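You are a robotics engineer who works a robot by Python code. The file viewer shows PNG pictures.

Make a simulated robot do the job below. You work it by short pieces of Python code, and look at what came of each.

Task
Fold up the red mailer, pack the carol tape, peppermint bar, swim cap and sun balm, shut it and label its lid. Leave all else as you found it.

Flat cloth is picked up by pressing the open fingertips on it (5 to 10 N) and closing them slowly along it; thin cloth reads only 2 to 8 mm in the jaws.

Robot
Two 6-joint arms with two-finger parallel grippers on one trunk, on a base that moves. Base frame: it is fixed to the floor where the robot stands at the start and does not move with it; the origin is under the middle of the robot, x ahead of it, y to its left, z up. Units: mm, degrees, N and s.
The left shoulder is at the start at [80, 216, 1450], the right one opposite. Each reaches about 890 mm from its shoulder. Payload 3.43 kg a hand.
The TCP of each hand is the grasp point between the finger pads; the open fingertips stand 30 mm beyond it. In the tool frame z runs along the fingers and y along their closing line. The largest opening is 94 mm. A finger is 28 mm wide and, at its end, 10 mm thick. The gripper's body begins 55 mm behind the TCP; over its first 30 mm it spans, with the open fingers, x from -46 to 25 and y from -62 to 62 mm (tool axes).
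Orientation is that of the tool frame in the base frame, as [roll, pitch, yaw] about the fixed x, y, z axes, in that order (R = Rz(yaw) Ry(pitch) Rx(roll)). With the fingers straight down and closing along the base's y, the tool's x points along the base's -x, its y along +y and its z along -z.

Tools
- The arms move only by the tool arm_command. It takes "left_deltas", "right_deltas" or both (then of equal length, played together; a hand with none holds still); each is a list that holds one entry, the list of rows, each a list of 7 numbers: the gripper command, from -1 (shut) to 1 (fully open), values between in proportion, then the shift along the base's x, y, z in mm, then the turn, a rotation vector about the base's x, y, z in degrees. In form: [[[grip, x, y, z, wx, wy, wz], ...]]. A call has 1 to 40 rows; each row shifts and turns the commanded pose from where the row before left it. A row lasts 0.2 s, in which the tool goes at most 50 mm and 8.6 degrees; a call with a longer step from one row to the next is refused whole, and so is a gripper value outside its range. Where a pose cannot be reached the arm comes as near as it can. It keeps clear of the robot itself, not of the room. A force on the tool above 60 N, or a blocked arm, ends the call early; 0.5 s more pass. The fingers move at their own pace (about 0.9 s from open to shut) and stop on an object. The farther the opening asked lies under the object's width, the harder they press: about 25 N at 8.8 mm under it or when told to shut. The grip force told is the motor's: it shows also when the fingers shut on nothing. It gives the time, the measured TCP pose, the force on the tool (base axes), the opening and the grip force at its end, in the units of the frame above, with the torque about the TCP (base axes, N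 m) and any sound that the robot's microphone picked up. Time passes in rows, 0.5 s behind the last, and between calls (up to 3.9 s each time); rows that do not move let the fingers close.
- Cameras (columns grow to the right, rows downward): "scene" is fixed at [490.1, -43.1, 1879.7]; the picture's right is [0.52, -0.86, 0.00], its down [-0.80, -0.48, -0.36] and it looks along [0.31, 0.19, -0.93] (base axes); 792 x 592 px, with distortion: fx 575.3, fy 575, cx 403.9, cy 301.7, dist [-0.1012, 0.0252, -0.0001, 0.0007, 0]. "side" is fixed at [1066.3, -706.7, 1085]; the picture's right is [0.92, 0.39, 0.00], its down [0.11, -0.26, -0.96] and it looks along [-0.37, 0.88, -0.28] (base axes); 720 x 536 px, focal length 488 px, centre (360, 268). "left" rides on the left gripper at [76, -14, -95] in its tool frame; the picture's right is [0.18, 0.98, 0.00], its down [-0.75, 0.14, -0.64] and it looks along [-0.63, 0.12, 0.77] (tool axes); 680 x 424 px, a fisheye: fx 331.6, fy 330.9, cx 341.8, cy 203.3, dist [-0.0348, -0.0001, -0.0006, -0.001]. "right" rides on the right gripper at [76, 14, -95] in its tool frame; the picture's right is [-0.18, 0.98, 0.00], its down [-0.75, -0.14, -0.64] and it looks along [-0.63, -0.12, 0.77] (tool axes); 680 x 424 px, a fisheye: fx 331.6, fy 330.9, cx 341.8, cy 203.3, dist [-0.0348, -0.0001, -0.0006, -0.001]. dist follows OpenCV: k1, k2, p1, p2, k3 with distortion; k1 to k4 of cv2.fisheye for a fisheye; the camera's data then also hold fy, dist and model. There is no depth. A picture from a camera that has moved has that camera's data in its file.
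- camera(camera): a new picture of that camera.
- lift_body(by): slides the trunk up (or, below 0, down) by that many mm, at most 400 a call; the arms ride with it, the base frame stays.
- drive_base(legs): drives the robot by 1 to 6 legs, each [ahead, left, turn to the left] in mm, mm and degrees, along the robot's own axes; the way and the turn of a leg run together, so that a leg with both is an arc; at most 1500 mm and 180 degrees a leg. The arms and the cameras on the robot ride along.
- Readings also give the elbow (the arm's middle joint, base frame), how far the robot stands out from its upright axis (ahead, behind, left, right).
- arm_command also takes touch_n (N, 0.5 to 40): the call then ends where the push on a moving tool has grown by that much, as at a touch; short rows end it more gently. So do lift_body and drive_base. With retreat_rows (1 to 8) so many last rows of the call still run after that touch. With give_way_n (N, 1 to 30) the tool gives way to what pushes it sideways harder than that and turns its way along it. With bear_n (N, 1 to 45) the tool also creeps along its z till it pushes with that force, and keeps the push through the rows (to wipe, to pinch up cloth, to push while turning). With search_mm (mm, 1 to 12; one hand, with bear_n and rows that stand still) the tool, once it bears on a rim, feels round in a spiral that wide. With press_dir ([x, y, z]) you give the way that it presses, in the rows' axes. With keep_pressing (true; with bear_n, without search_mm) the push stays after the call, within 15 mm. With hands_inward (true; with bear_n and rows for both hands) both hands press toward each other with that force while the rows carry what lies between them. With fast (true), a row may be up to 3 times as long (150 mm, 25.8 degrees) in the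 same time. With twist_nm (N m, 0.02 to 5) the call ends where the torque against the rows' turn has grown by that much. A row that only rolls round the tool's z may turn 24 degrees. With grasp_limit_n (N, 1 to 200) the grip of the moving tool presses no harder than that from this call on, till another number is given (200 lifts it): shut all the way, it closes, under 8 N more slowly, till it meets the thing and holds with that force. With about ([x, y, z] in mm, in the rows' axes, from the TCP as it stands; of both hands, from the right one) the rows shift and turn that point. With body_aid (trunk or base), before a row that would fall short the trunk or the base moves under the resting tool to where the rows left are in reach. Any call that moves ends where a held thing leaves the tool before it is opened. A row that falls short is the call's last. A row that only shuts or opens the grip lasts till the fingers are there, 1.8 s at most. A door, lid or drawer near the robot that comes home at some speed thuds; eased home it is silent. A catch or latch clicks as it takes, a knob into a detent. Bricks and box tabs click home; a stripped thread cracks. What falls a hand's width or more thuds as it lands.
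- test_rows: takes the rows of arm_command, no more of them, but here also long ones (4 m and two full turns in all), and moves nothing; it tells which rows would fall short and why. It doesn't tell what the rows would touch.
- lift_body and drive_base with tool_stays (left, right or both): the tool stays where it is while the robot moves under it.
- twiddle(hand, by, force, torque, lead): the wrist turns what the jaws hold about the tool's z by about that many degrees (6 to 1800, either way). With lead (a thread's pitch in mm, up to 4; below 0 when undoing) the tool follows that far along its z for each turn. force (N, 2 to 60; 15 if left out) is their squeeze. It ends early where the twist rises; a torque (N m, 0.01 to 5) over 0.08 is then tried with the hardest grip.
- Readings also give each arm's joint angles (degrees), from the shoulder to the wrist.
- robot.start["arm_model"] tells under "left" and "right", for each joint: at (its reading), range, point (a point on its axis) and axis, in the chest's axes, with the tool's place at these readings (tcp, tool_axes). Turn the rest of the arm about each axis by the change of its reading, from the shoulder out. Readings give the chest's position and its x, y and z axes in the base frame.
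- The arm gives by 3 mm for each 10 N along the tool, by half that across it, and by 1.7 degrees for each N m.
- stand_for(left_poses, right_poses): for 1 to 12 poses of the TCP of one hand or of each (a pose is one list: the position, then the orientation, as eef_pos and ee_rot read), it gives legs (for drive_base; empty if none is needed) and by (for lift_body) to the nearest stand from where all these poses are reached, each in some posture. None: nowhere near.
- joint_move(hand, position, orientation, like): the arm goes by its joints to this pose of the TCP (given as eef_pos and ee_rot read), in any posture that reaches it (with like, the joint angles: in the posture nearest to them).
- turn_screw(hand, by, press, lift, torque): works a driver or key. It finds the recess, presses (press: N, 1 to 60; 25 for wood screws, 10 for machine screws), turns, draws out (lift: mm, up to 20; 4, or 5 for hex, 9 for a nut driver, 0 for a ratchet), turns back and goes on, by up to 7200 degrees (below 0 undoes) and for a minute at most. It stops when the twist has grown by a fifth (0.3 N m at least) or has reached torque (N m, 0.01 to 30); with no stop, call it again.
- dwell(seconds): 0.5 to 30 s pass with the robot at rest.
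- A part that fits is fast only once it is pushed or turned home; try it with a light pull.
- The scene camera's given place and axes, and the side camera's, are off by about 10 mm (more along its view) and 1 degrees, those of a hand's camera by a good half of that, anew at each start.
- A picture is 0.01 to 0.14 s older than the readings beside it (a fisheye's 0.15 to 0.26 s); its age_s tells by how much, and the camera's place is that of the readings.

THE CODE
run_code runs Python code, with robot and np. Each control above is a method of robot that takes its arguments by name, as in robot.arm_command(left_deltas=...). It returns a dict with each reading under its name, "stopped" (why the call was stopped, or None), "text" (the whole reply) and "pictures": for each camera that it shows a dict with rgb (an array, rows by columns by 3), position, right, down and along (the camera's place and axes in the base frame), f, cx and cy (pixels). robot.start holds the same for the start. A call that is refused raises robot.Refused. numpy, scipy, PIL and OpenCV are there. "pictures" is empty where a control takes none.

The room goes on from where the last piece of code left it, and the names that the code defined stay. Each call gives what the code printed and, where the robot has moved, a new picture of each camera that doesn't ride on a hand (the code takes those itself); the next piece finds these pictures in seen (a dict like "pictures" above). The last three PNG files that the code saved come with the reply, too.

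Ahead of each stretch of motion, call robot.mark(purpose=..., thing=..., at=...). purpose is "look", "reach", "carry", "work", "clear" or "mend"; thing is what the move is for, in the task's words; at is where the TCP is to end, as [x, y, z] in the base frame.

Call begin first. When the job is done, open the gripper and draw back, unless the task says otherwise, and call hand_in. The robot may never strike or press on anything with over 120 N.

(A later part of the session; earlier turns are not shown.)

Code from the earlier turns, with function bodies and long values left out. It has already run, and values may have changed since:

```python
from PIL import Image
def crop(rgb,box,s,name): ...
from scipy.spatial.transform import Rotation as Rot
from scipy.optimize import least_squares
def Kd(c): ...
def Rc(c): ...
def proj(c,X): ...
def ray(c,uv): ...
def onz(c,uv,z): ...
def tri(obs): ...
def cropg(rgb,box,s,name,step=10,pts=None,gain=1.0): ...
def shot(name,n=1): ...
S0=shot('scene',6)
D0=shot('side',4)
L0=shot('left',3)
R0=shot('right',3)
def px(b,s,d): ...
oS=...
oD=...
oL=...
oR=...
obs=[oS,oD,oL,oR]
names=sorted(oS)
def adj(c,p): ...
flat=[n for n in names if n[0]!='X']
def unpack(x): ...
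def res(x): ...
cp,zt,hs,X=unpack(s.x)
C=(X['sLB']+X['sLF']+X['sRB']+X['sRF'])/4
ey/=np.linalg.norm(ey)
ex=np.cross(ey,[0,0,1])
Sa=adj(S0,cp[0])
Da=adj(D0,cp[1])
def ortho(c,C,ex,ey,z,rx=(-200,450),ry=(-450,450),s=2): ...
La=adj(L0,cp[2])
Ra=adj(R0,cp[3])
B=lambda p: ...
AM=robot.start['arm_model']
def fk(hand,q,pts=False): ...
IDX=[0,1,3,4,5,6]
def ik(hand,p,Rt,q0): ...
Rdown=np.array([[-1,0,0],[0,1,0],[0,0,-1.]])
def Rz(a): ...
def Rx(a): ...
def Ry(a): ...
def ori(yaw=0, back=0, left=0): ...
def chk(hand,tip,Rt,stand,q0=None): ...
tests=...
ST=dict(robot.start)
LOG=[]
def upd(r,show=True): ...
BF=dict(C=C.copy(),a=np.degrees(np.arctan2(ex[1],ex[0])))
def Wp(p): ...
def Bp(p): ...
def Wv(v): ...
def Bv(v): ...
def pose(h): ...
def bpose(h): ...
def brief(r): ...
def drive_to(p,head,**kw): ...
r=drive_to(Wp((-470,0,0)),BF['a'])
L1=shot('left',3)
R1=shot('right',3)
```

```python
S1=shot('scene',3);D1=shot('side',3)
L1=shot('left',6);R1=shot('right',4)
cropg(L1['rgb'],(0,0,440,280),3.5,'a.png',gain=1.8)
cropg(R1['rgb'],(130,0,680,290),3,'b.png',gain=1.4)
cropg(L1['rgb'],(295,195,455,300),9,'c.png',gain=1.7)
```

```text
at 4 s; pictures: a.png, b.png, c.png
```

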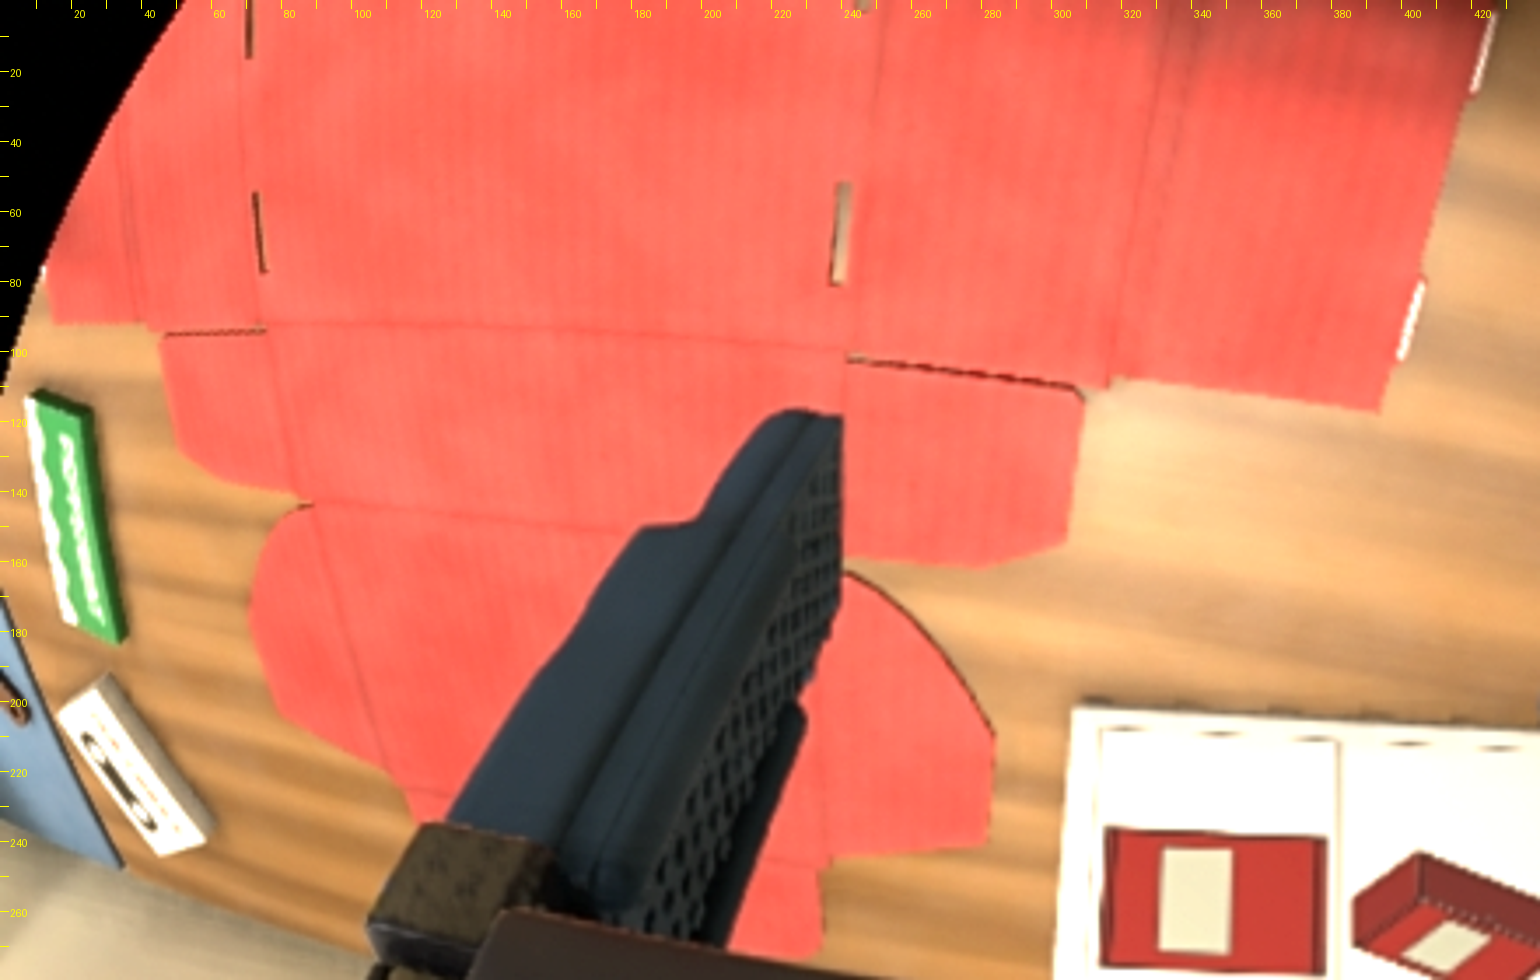

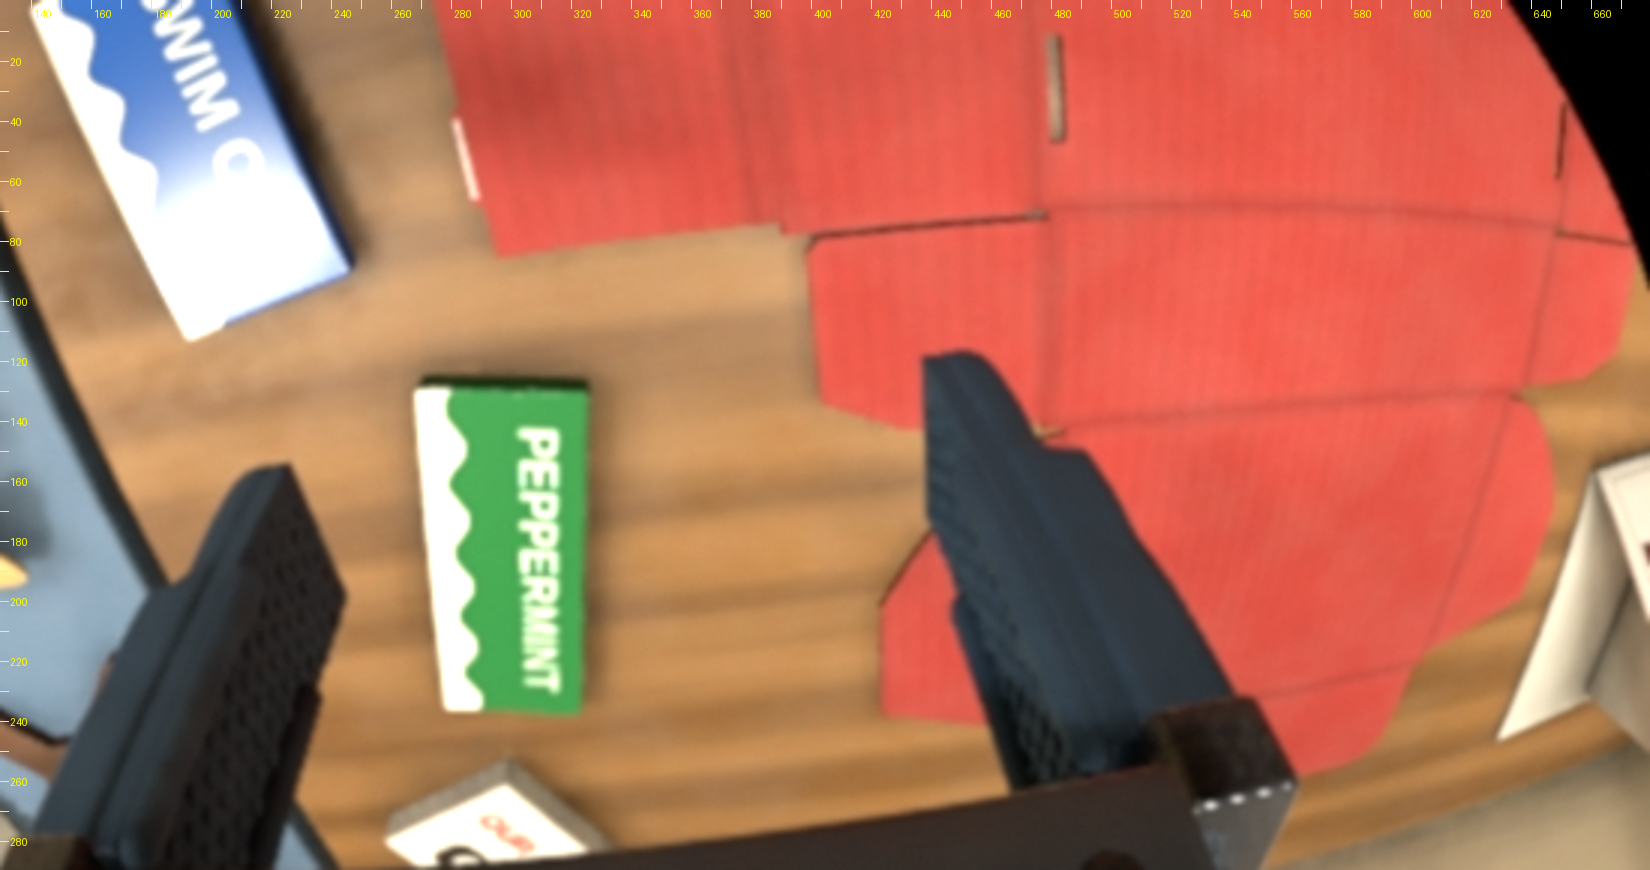

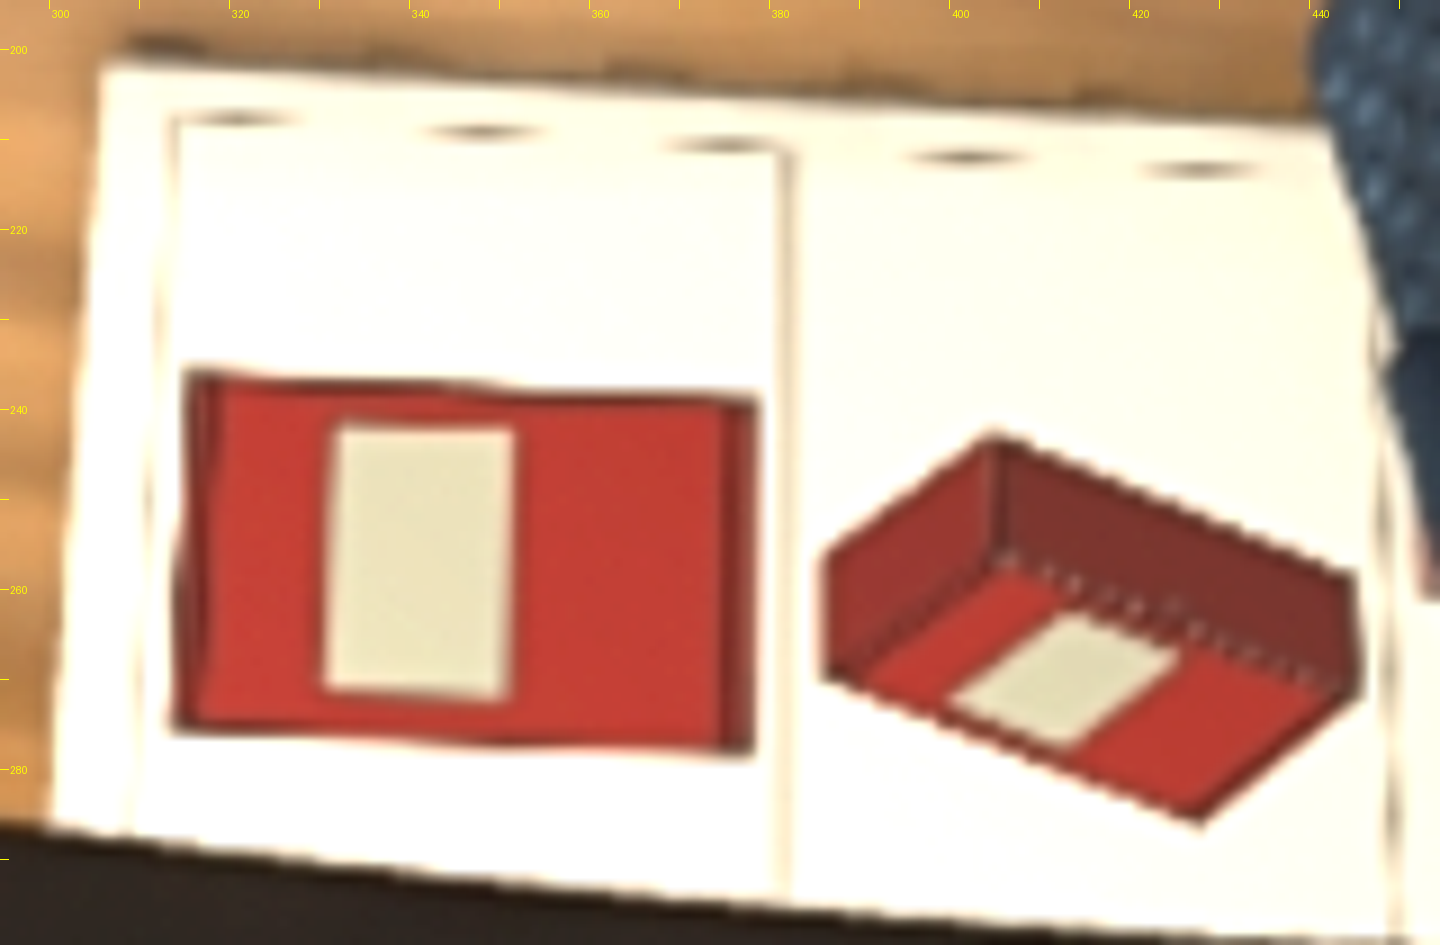

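```python
oL1=px((0,0),3.5,dict(sRB=(259,233),sLB=(841,233),cBR=(265,330),cBL=(848,358),iLB=(1381,412),iRB=(55,324),tLB=(1411,319),tLF=(1485,52),eBLo=(1067,543),eBRo=(182,455),hR=(314,505),wL=(988,845),wR=(282,717),Xp3=(25,398),Xp4=(80,418),Xp1=(118,642),Xp2=(64,622),Xt4=(100,683),Xt3=(57,717),Xt2=(160,856),Xt1=(206,842)))
oR1=px((130,0),3,dict(sRB=(1057,89),sLB=(1561,141),cBR=(1046,215),cBL=(1556,233),iRB=(497,257),tRB=(467,159),eBRo=(820,404),eBLo=(1617,355),hR=(1063,432),hL=(1509,396),wR=(883,717),wL=(1520,599),Xs1=(349,272),Xs2=(189,341),Xp3=(414,389),Xp4=(589,391),Xp1=(581,714),Xp2=(445,710),Xt4=(506,784),Xt3=(385,840)))
def adjc(c,p):   # correction in the camera's own axes
    c=dict(c); M=Rc(c); M2=(M.T@Rot.from_rotvec(np.radians(p[3:6])).as_matrix()).T
    c['position']=np.array(c['position'])+M.T@p[:3]; c['right'],c['down'],c['along']=M2; return c
views=[(S0,oS,0),(D0,oD,1),(L0,oL,2),(R0,oR,3),(L1,oL1,2),(R1,oR1,3)]
def unpack(x):
    cp=x[:24].reshape(4,6); zt=x[24]; hs=dict(zip('bspt',x[25:29])); ve=x[29:53].reshape(4,6); xy=x[53:].reshape(-1,2)
    X={n:np.r_[xy[i],zt+(hs[n[1]] if n[0]=='X' else 0)] for i,n in enumerate(names)}
    return cp,zt,hs,X,ve
def res(x,zfix=None):
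    cp,zt,hs,X,ve=unpack(x); r=[]
    for j,(c,ob,i) in enumerate(views):
        ca=adjc(c,cp[i]+(ve[j-2] if j>1 else 0)); ks=list(ob); r+=list(((proj(ca,[X[k] for k in ks])-np.array([ob[k] for k in ks]))/0.5).ravel())
    for i in range(4):
        sp,sr=(8,0.7) if i<2 else (4,0.45)
        r+=list(cp[i,:3]/sp)+list(cp[i,3:]/sr)+list(ve[i,:3]/0.5)+list(ve[i,3:]/0.1)
    if zfix is not None: r.append((zt-zfix)/0.3)
    return np.array(r)
x0=np.r_[np.zeros(24),780,[10,8,8,13],np.zeros(24),np.array([X[n][:2] for n in names]).ravel()]
def fitall(zfix=None):
    global cp,ztop,hs,X,xfit
    s=least_squares(res,x0,loss='soft_l1',args=(zfix,)); cp,ztop,hs,X,ve=unpack(s.x); xfit=s.x
    cov=np.linalg.inv(s.jac.T@s.jac)
    print(np.round(cp,2).tolist(),'ztop',ztop,np.sqrt(cov[24,24]),{k:round(float(v),1) for k,v in hs.items()},np.sqrt(np.mean(s.fun**2)))
    Cn=(X['sLB']+X['sLF']+X['sRB']+X['sRF']+X['cBL']+X['cBR']+X['cFL']+X['cFR'])/8
    e=(X['iLB']+X['iLF']-X['iRB']-X['iRF']); a=np.degrees(np.arctan2(-e[0],e[1])); print(Cn,a)
    for n in names: print(n,Rz(-a)@(X[n]-Cn),end='; ')
    return Cn,a
Cn,an=fitall()
```

```text
[[6.21, 1.92, 6.25, -0.7, 0.27, -0.67], [-3.36, 1.51, -7.64, -0.33, -0.46, 0.82], [0.74, 0.11, 2.39, 0.85, -0.91, 0.19], [1.89, 0.86, -4.42, 0.04, 0.1, -0.26]] ztop 781.4677057746492 3.483494856437091 {'b': 10.8, 's': 8.1, 'p': 8.0, 't': 12.7} 0.871103387838766
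[722.2 174.5 781.5] 11.576639271422613
Xb1 [ -67.4 -321.7   10.8]; Xb2 [ -67.3 -357.7   10.8]; Xb3 [-152.8 -355.8   10.8]; Xb4 [-152.1 -320.9   10.8]; Xp1 [ 238.2 -282.9    8. ]; Xp2 [ 228.4 -332.     8. ]; Xp3 [ 101.3 -302.8    8. ]; Xp4 [ 111.8 -253.7    8. ]; Xs1 [  62.2 -310.4    8.1]; Xs2 [  69.5 -365.8    8.1]; Xs3 [ -45.  -379.3    8.1]; Xs4 [ -52.3 -324.4    8.1]; Xt1 [ 366.4 -272.6   12.7]; Xt2 [ 395.1 -334.8   12.7]; Xt3 [ 296.7 -381.1   12.7]; Xt4 [ 267.3 -318.5   12.7]; cBL [ 78.2 116.5  -0. ]; cBR [  77.6 -117.4   -0. ]; cFL [-77.5 119.6  -0. ]; cFR [ -77.4 -118.3   -0. ]; eBLo [131.1 187.2  -0. ]; eBRo [ 131.4 -188.    -0. ]; eFLo [-131.4  187.1   -0. ]; eFRf [-144.2 -161.9   -0. ]; eFRo [-131.3 -187.3   -0. ]; hL [150.9 107.9  -0. ]; hR [ 151.1 -109.8   -0. ]; iLB [ 70.1 270.5  -0. ]; iLF [-70.3 269.9  -0. ]; iRB [  69.8 -271.2   -0. ]; iRF [ -70.1 -270.8   -0. ]; lL [296.  105.7  -0. ]; lR [ 296.5 -106.4   -0. ]; notch [-138.8    0.5   -0. ]; sLB [ 40.3 112.1  -0. ]; sLF [-40.7 112.3  -0. ]; sRB [  40.  -112.8   -0. ]; sRF [ -40.5 -112.    -0. ]; tLB [ 40.3 272.   -0. ]; tLF [-40.  272.5  -0. ]; tRB [  40.  -272.6   -0. ]; tRF [ -41.1 -273.    -0. ]; wL [268.2 171.2  -0. ]; wR [ 268.7 -171.8   -0. ];
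at 4 s; pictures: none, as the robot has not moved
```

```python
BF['C']=np.array([722.2,174.5,779.5]); BF['a']=11.58
from scipy.spatial.transform import Slerp
from scipy.interpolate import PchipInterpolator
GR={'left':1.0,'right':1.0}; CMD={}
def g_of(w): return float(np.clip(w/47.-1,-1,1))
def WP(pt,Rb,w=None,tp=(0,0,30)):
    # waypoint: tool point tp (tool frame) at pt (box frame), orientation Rb (box frame), opening w -> TCP in box frame
    return (np.array(pt,float)-Rb@np.array(tp,float),Rb,w)
def cur(h,cmd=False):
    if cmd and h in CMD: return Bp(CMD[h][0]),Rz(-BF['a'])@CMD[h][1]
    return bpose(h)
def dense(h,wps,cmd=False,smooth=True,v=36,wv=7):
    p0,R0_=cur(h,cmd); Ps=[p0]+[w[0] for w in wps]; Rs=[R0_]+[w[1] for w in wps]; G=[GR[h]]
    for w in wps: G.append(G[-1] if w[2] is None else g_of(w[2]))
    T=[0]
    for i in range(1,len(Ps)):
        an_=np.degrees(Rot.from_matrix(Rs[i]@Rs[i-1].T).magnitude())
        T.append(T[-1]+max(np.linalg.norm(Ps[i]-Ps[i-1])/v,an_/wv,0.02))
    T=np.array(T); Ps=np.array(Ps)
    fp=PchipInterpolator(T,Ps) if smooth and len(T)>2 else (lambda t: np.array([np.interp(t,T,Ps[:,k]) for k in range(3)]).T)
    sl=Slerp(T,Rot.from_matrix(np.array(Rs)))
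    return T[-1],(lambda t:(fp(t),sl(np.clip(t,0,T[-1])).as_matrix(),np.interp(t,T,G)))
def ease(n,e):
    w=np.ones(n)
    if e and n>=4: w[0]=.45; w[-1]=.3; w[-2]=.7
    elif e and n==3: w[-1]=.5
    return np.r_[0,np.cumsum(w)]/w.sum()
def mkrows(P_,R_,G_):
    rows=[]
    for i in range(1,len(P_)):
        rows.append([float(np.clip(G_[i],-1,1))]+[float(x) for x in Wv(P_[i]-P_[i-1])]+[float(x) for x in Wv(np.degrees(Rot.from_matrix(R_[i]@R_[i-1].T).as_rotvec()))])
    return rows
def plan(left=None,right=None,v=36,wv=7,cmd=False,smooth=True,e=True,n=None,hold=0):
    D={h:dense(h,w,cmd,smooth,v,wv) for h,w in(('left',left),('right',right)) if w}
    if n is None:
        Tm=max(d[0] for d in D.values()); n=max(1,int(np.ceil(Tm+(1.5 if e and Tm>2 else 0)-1e-6)))
    while True:
        out={}; ok=True; sm={}
        for h,(T,f) in D.items():
            P_,R_,G_=f(ease(n,e)*T); rows=mkrows(P_,R_,G_); a=np.array(rows)
            if np.linalg.norm(a[:,1:4],axis=1).max()>49 or np.linalg.norm(a[:,4:],axis=1).max()>8.5: ok=False
            out[h]=rows+[[rows[-1][0],0,0,0,0,0,0]]*hold; sm[h]=(P_,R_,G_)
        if ok: break
        n+=1
    return dict(rows=out,sm=sm)
def test(pl):
    r=robot.test_rows(**{h+'_deltas':[rw[:40]] for h,rw in pl['rows'].items()}); print({h:len(x) for h,x in pl['rows'].items()},r['text']); return r
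def run(pl,show=True,**kw):
    n=len(next(iter(pl['rows'].values())))
    for i in range(0,n,40):
        r=robot.arm_command(**{h+'_deltas':[rw[i:i+40]] for h,rw in pl['rows'].items()},**kw); upd(r,show)
        if r['stopped']: break
    for h,(P_,R_,G_) in pl['sm'].items():
        GR[h]=float(G_[-1])
        if r['stopped'] or 'bear_n' in kw or 'give_way_n' in kw: CMD.pop(h,None)
        else: CMD[h]=(Wp(P_[-1]),Rz(BF['a'])@R_[-1])
    return r
def mark(purpose,thing,pl=None,h=None,at=None):
    if at is None:
        h=h or list(pl['sm'])[-1]; at=pl['sm'][h][0][-1]
    robot.mark(purpose=purpose,thing=thing,at=[round(float(x),1) for x in Wp(at)])
def camL(c): return adjc(c,cp[2])
def camR(c): return adjc(c,cp[3])
Sa=adjc(S0,cp[0]);Da=adjc(D0,cp[1])
RF=ori(90,2.2,0)
pl=plan(left=[WP((38,80,60),ori(0)),WP((40,60,14),ori(0))],right=[WP((-120,-90,70),ori(70,2,0),tp=(0,47,30)),WP((-157,-50,14),RF,tp=(0,47,30))])
test(pl)
```

```text
{'left': 15, 'right': 15} every row is in reach
at 4 s; pictures: scene, side
```

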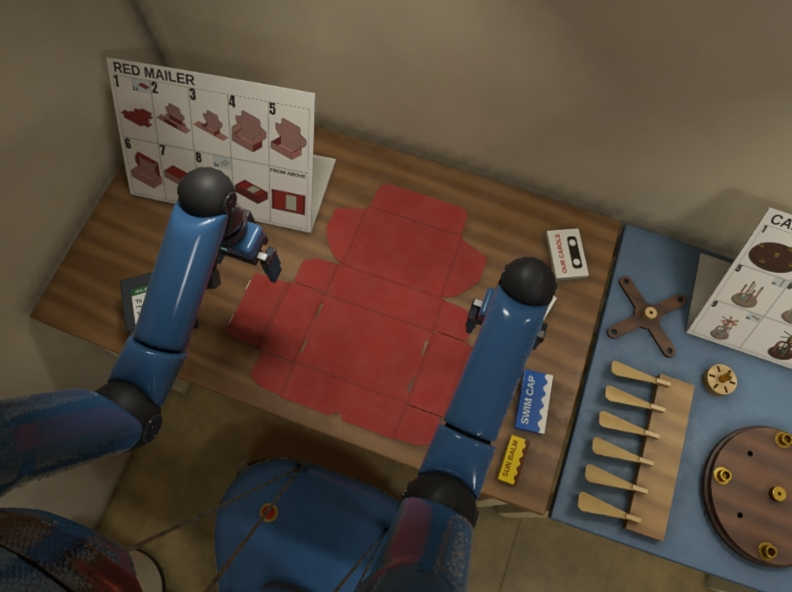

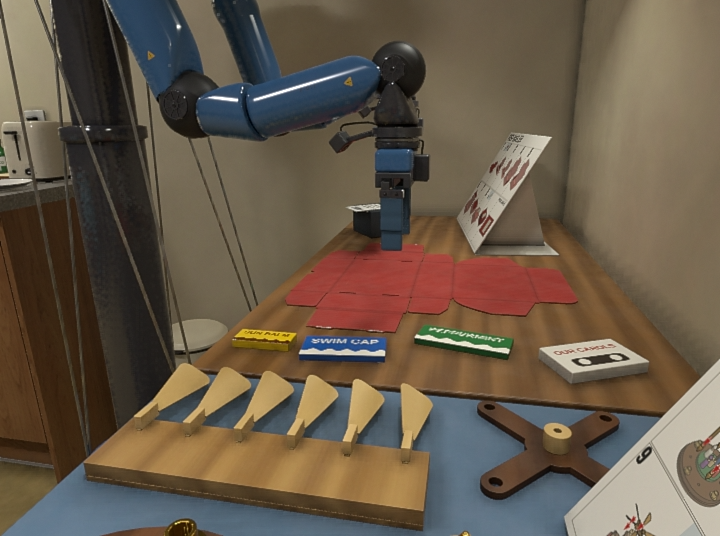

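```python
mark('reach','red mailer',pl,'right'); run(pl)
def still(h,n): return [[GR[h],0,0,0,0,0,0]]*n
def step(h,d,n=1,hold=0,show=True,**kw):
    d=Wv(d)/n; r=robot.arm_command(**{h+'_deltas':[[[GR[h],*map(float,d),0,0,0]]*n+still(h,hold)]},**kw); CMD.pop(h,None); return upd(r,show)
mark('reach','red mailer base',at=(40,60,32))
r=step('left',(0,0,-22),n=8,touch_n=3)
L2=shot('left',2);R2=shot('right',2)
Image.fromarray(np.vstack([L2['rgb'],R2['rgb']])).resize((1360,1696),Image.BICUBIC).save('c.png')
```

```text
t 6.9 stopped: None {"left joints allow a turn about the tool's z of": [190.0, -150.0], "right joints allow a turn about the tool's z of": [230.0, -110.0]}
  left tip [41.5 59.3 13.8] z [0.002, 0.0, -1.0] F [0.3 0.4 0.5] T [-0.02, -0.03, 0.0] w 94.0 0.1 q [-21.  19.  62.  -0. -80.  21.]
  right tip [-109.6  -49.3   13.9] z [0.04, 0.0, -0.999] F [ 0.1 -0.2 -0.2] T [0.02, -0.0, -0.07] w 93.7 0.1 q [-30.  -7.  93.  -1. -85. -59.]
  >> left joints allow a turn about the tool's z of: [190.0, -150.0]
  >> right joints allow a turn about the tool's z of: [230.0, -110.0]
t 8.5 stopped: stopped in row 6 (left hand): the force on the tool changed by as much as was asked; the commanded pose now lies on the row's line, as far along as the tool got {"left joints allow a turn about the tool's z of": [190.0, -150.0], 'stopped in row 6 (left hand)': "the force on the tool changed by as much as was asked; the commanded pose now lies on the row's line, as far along as the tool got"}
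  left tip [38.9 60.4  3. ] z [0.002, -0.002, -1.0] F [0.8 0.  0.6] T [0.07, 0.01, 0.03] w 94.0 0.1 q [-21.  19.  59.   0. -78.  21.]
  right tip [-109.5  -49.3   14. ] z [0.038, 0.002, -0.999] F [-0.1  0.1  0.5] T [-0.0, -0.01, 0.01] w 93.7 0.1 q [-30.  -7.  93.  -1. -85. -59.]
  >> left joints allow a turn about the tool's z of: [190.0, -150.0]
  >> stopped in row 6 (left hand): the force on the tool changed by as much as was asked; the commanded pose now lies on the row's line, as far along as the tool got
at 9 s; pictures: scene, side, c.png
```

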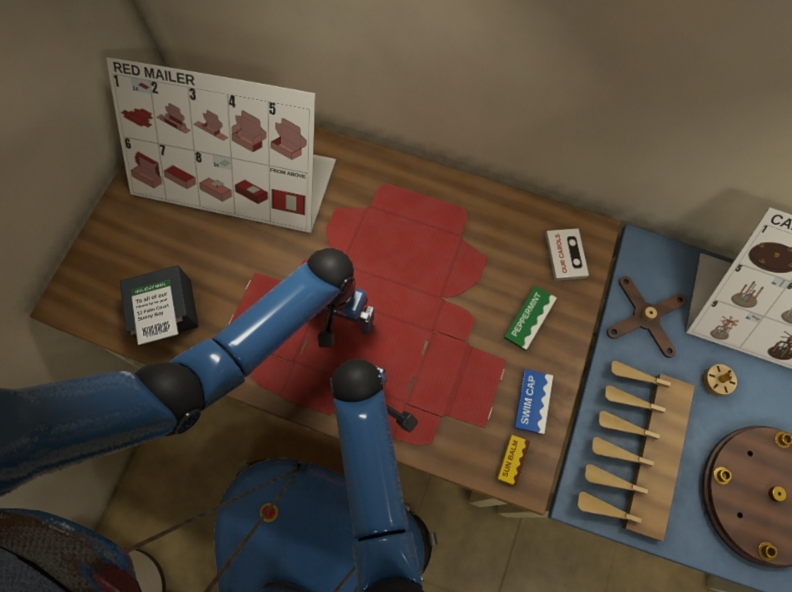

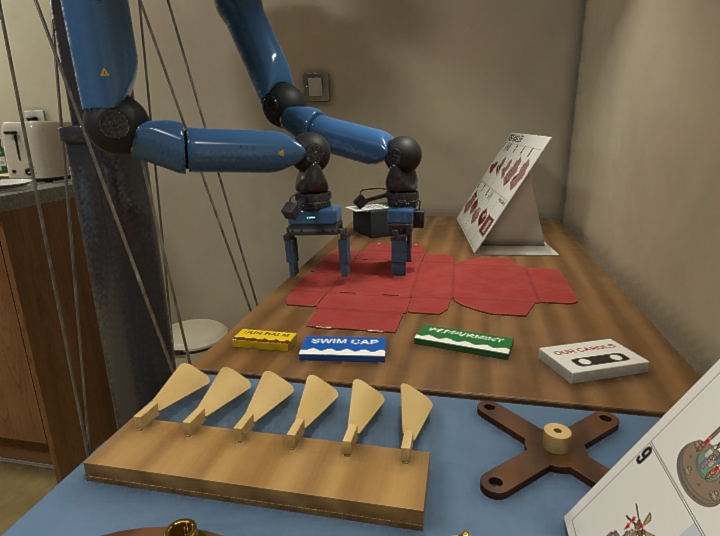

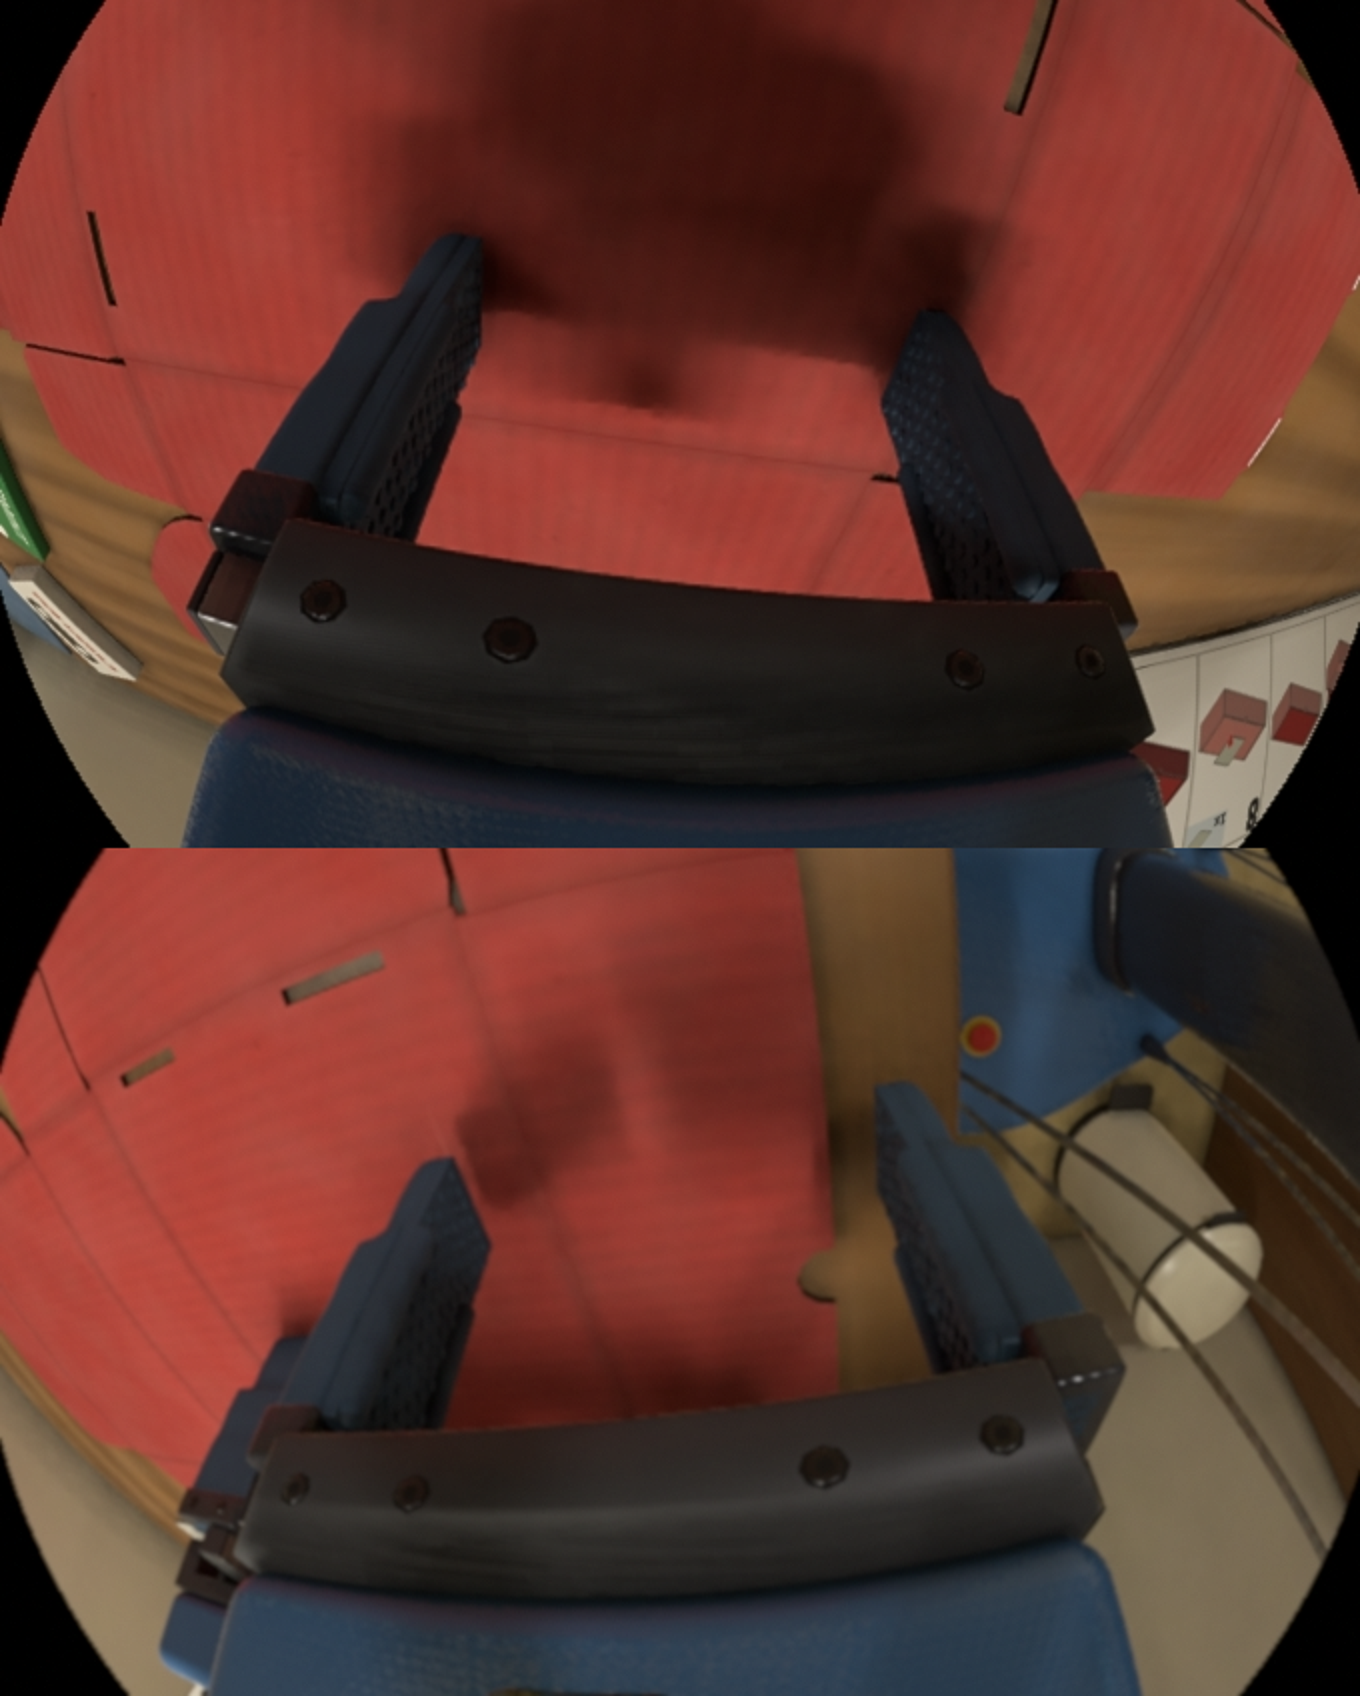

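```python
def brief(r):
    print('t',r.get('t'),'stopped:',r.get('stopped'))
    for h in('left','right'):
        if h+'_eef_pos' in r:
            p,Rr=bpose(h); print(' ',h,'tip',p+30*Rr[:,2],'z',Rr[:,2].round(3).tolist(),'F',Bv(r[h+'_ft_force']),'T',Bv(r[h+'_wrist_torque']).round(2).tolist(),'w',r[h+'_grip_width'],r[h+'_grip_force'],'q',np.array(r[h+'_joint angles'])[IDX].round(0))
    known=('t:','left_','right_','trunk','robot x','stands out','chest','left joints allow','right joints allow','stopped in row')
    for ln in r.get('text','').split('\n'):
        if ln and not ln.startswith(known): print('  >>',ln)
def tpt(h,tp):
    p,Rr=bpose(h); return p+Rr@np.array(tp,float)
mark('work','red mailer base',at=(40,60,32))
r=upd(robot.arm_command(left_deltas=[still('left',5)],bear_n=20,keep_pressing=True))
mark('reach','red mailer front wall',at=(-110,-50,33))
r=step('right',(1,0,-14),n=7,touch_n=2)
print(tpt('right',(0,47,30)),tpt('right',(0,57,30)))
```

```text
t 9.7 stopped: None
  left tip [38.9 60.4  2.8] z [0.002, -0.002, -1.0] F [-6.6  3.7 20.6] T [0.02, 0.2, -0.03] w 94.0 0.2 q [-21.  20.  58.   0. -78.  21.]
  right tip [-112.8  -49.8   16.7] z [0.042, 0.0, -0.999] F [-0.4  0.1 -0.6] T [0.01, -0.0, -0.01] w 93.7 0.0 q [-30.  -7.  93.  -1. -84. -59.]
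t 11.9 stopped: stopped in row 7 (right hand): the force on the tool changed by as much as was asked; the commanded pose now lies on the row's line, as far along as the tool got
  left tip [38.9 60.4  2.8] z [0.002, -0.002, -1.0] F [-4.7  3.3 19.3] T [-0.03, 0.15, 0.01] w 94.0 0.0 q [-21.  20.  58.   0. -78.  21.]
  right tip [-111.   -49.9    2.5] z [0.04, 0.0, -0.999] F [-1.4  0.2  1.3] T [-0.01, 0.03, 0.03] w 93.7 0.1 q [-30.  -6.  90.  -1. -82. -59.]
[-158.   -49.9    0.6] [-167.9  -49.9    0.2]
at 12 s; pictures: scene, side
```

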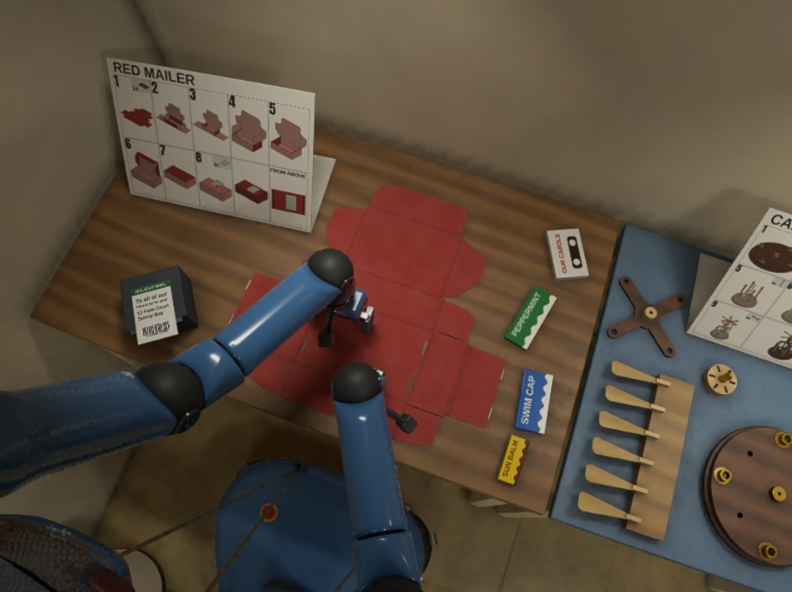

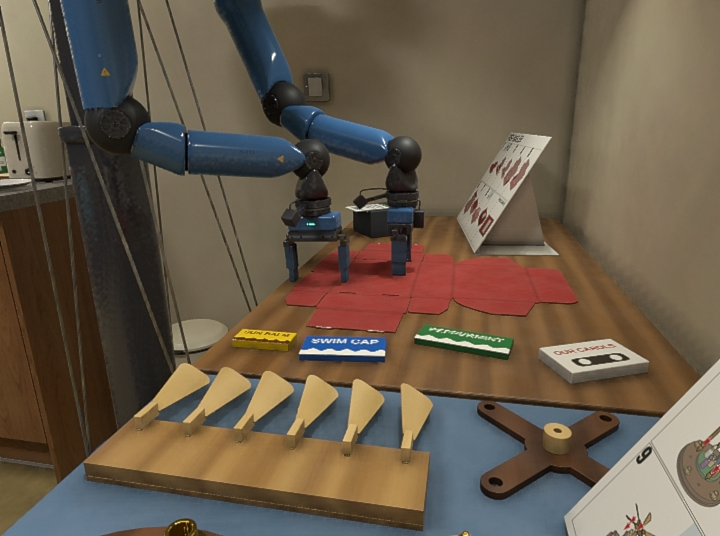

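```python
mark('reach','red mailer front wall',at=(-102,-50,33))
r=step('right',(14,0,0),n=9,touch_n=4)
print(tpt('right',(0,47,30)),tpt('right',(0,57,30)))
R3=shot('right',2); cropg(R3['rgb'],(340,60,540,260),5,'c.png',gain=1.6)
```

```text
t 14.3 stopped: stopped in row 9 (right hand): the force on the tool changed by as much as was asked; the commanded pose now lies on the row's line, as far along as the tool got
  left tip [39.  60.3  2.8] z [0.003, -0.002, -1.0] F [-3.8  3.8 18.5] T [0.03, 0.15, 0.0] w 94.0 0.1 q [-21.  20.  58.   0. -78.  21.]
  right tip [-101.5  -49.1    3.1] z [0.037, -0.002, -0.999] F [-0.1 -1.  -0.7] T [-0.03, 0.02, -0.01] w 93.7 0.1 q [-29.  -5.  89.  -1. -82. -60.]
[-148.5  -49.     1.4] [-158.5  -49.     1. ]
at 14 s; pictures: scene, side, c.png
```

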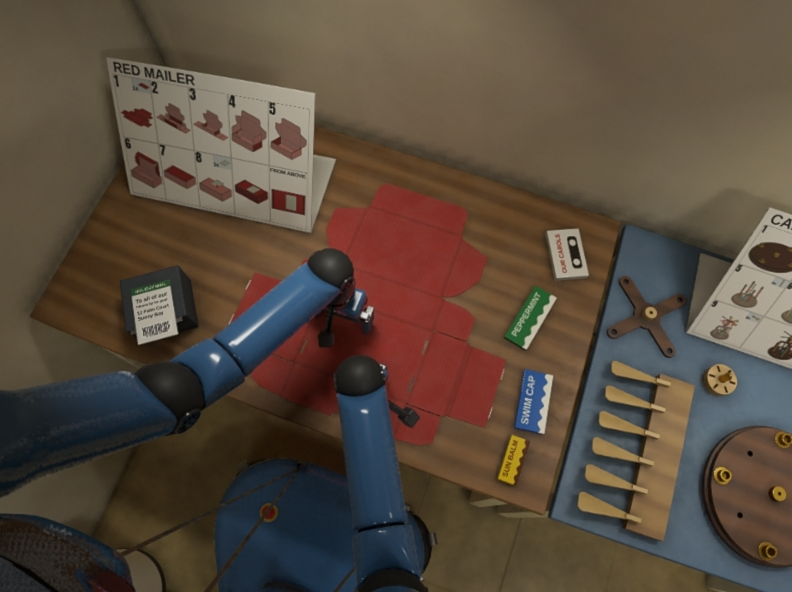

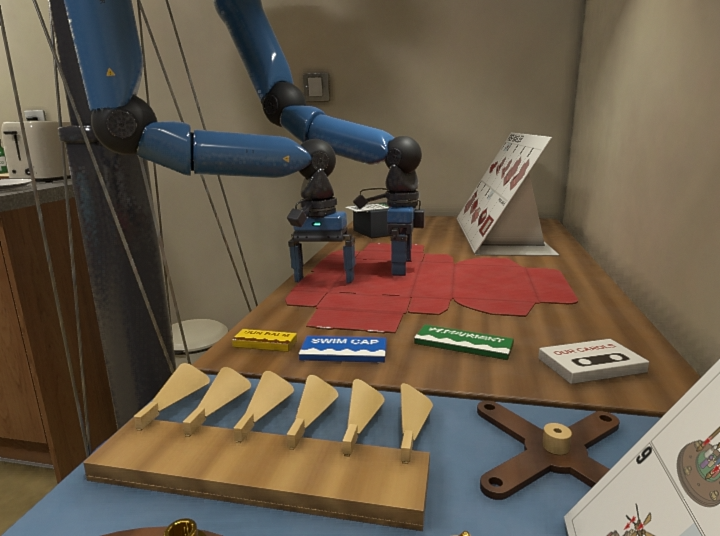

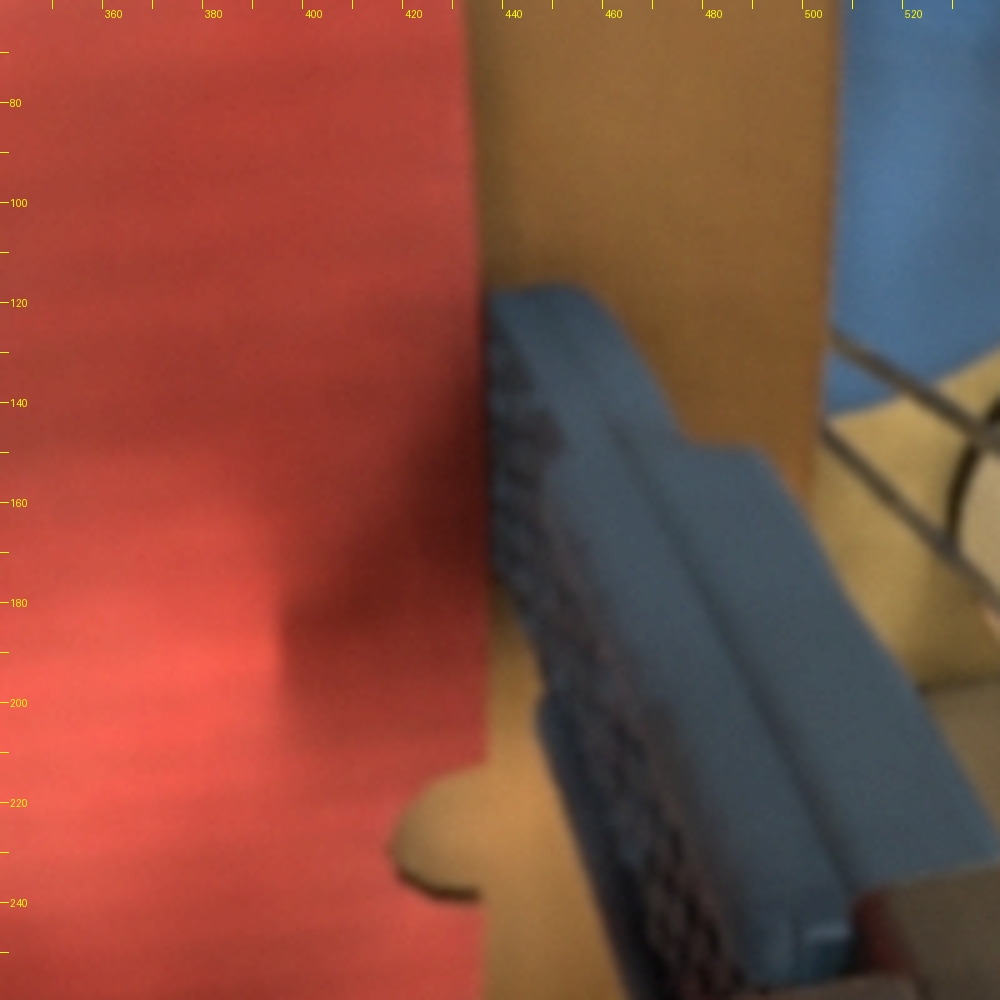

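```python
def arcrows(h,r_,t0,t1,n,dirv=(1,0,0)):
    # flap whose free edge moves along dirv (horizontal) and up
    th=np.radians(np.linspace(t0,t1,n+1)); d=np.array(dirv,float)
    Pp=np.array([-r_*np.cos(t)*d+np.array([0,0,r_*np.sin(t)]) for t in th])
    return [[GR[h],*map(float,Wv(x)),0,0,0] for x in np.diff(Pp,axis=0)]
mark('work','red mailer front wall',at=(-96,-50,60))
rows=[[1,*map(float,Wv((0,0,-1.2))),0,0,0]]+still('right',4)+arcrows('right',72.5,0,22,9)+still('right',3)
r=upd(robot.arm_command(right_deltas=[rows],bear_n=5,press_dir=Wv((1,0,0)).tolist()))
print(tpt('right',(0,47,30)))
R3=shot('right',2); cropg(R3['rgb'],(200,0,600,300),3,'c.png',gain=1.6)
```

```text
t 18.1 stopped: None
  left tip [40.8 59.8  4.1] z [0.002, 0.0, -1.0] F [-4.   2.9 21.4] T [0.0, 0.17, 0.11] w 93.9 0.0 q [-21.  20.  57.   0. -77.  21.]
  right tip [-81.9 -48.5  28.4] z [0.045, -0.0, -0.999] F [-0.5  0.1  0.3] T [-0.01, 0.01, 0.0] w 93.7 0.1 q [-28.  -3.  92.  -1. -87. -62.]
[-128.8  -48.4   26.3]
at 18 s; pictures: scene, side, c.png
```

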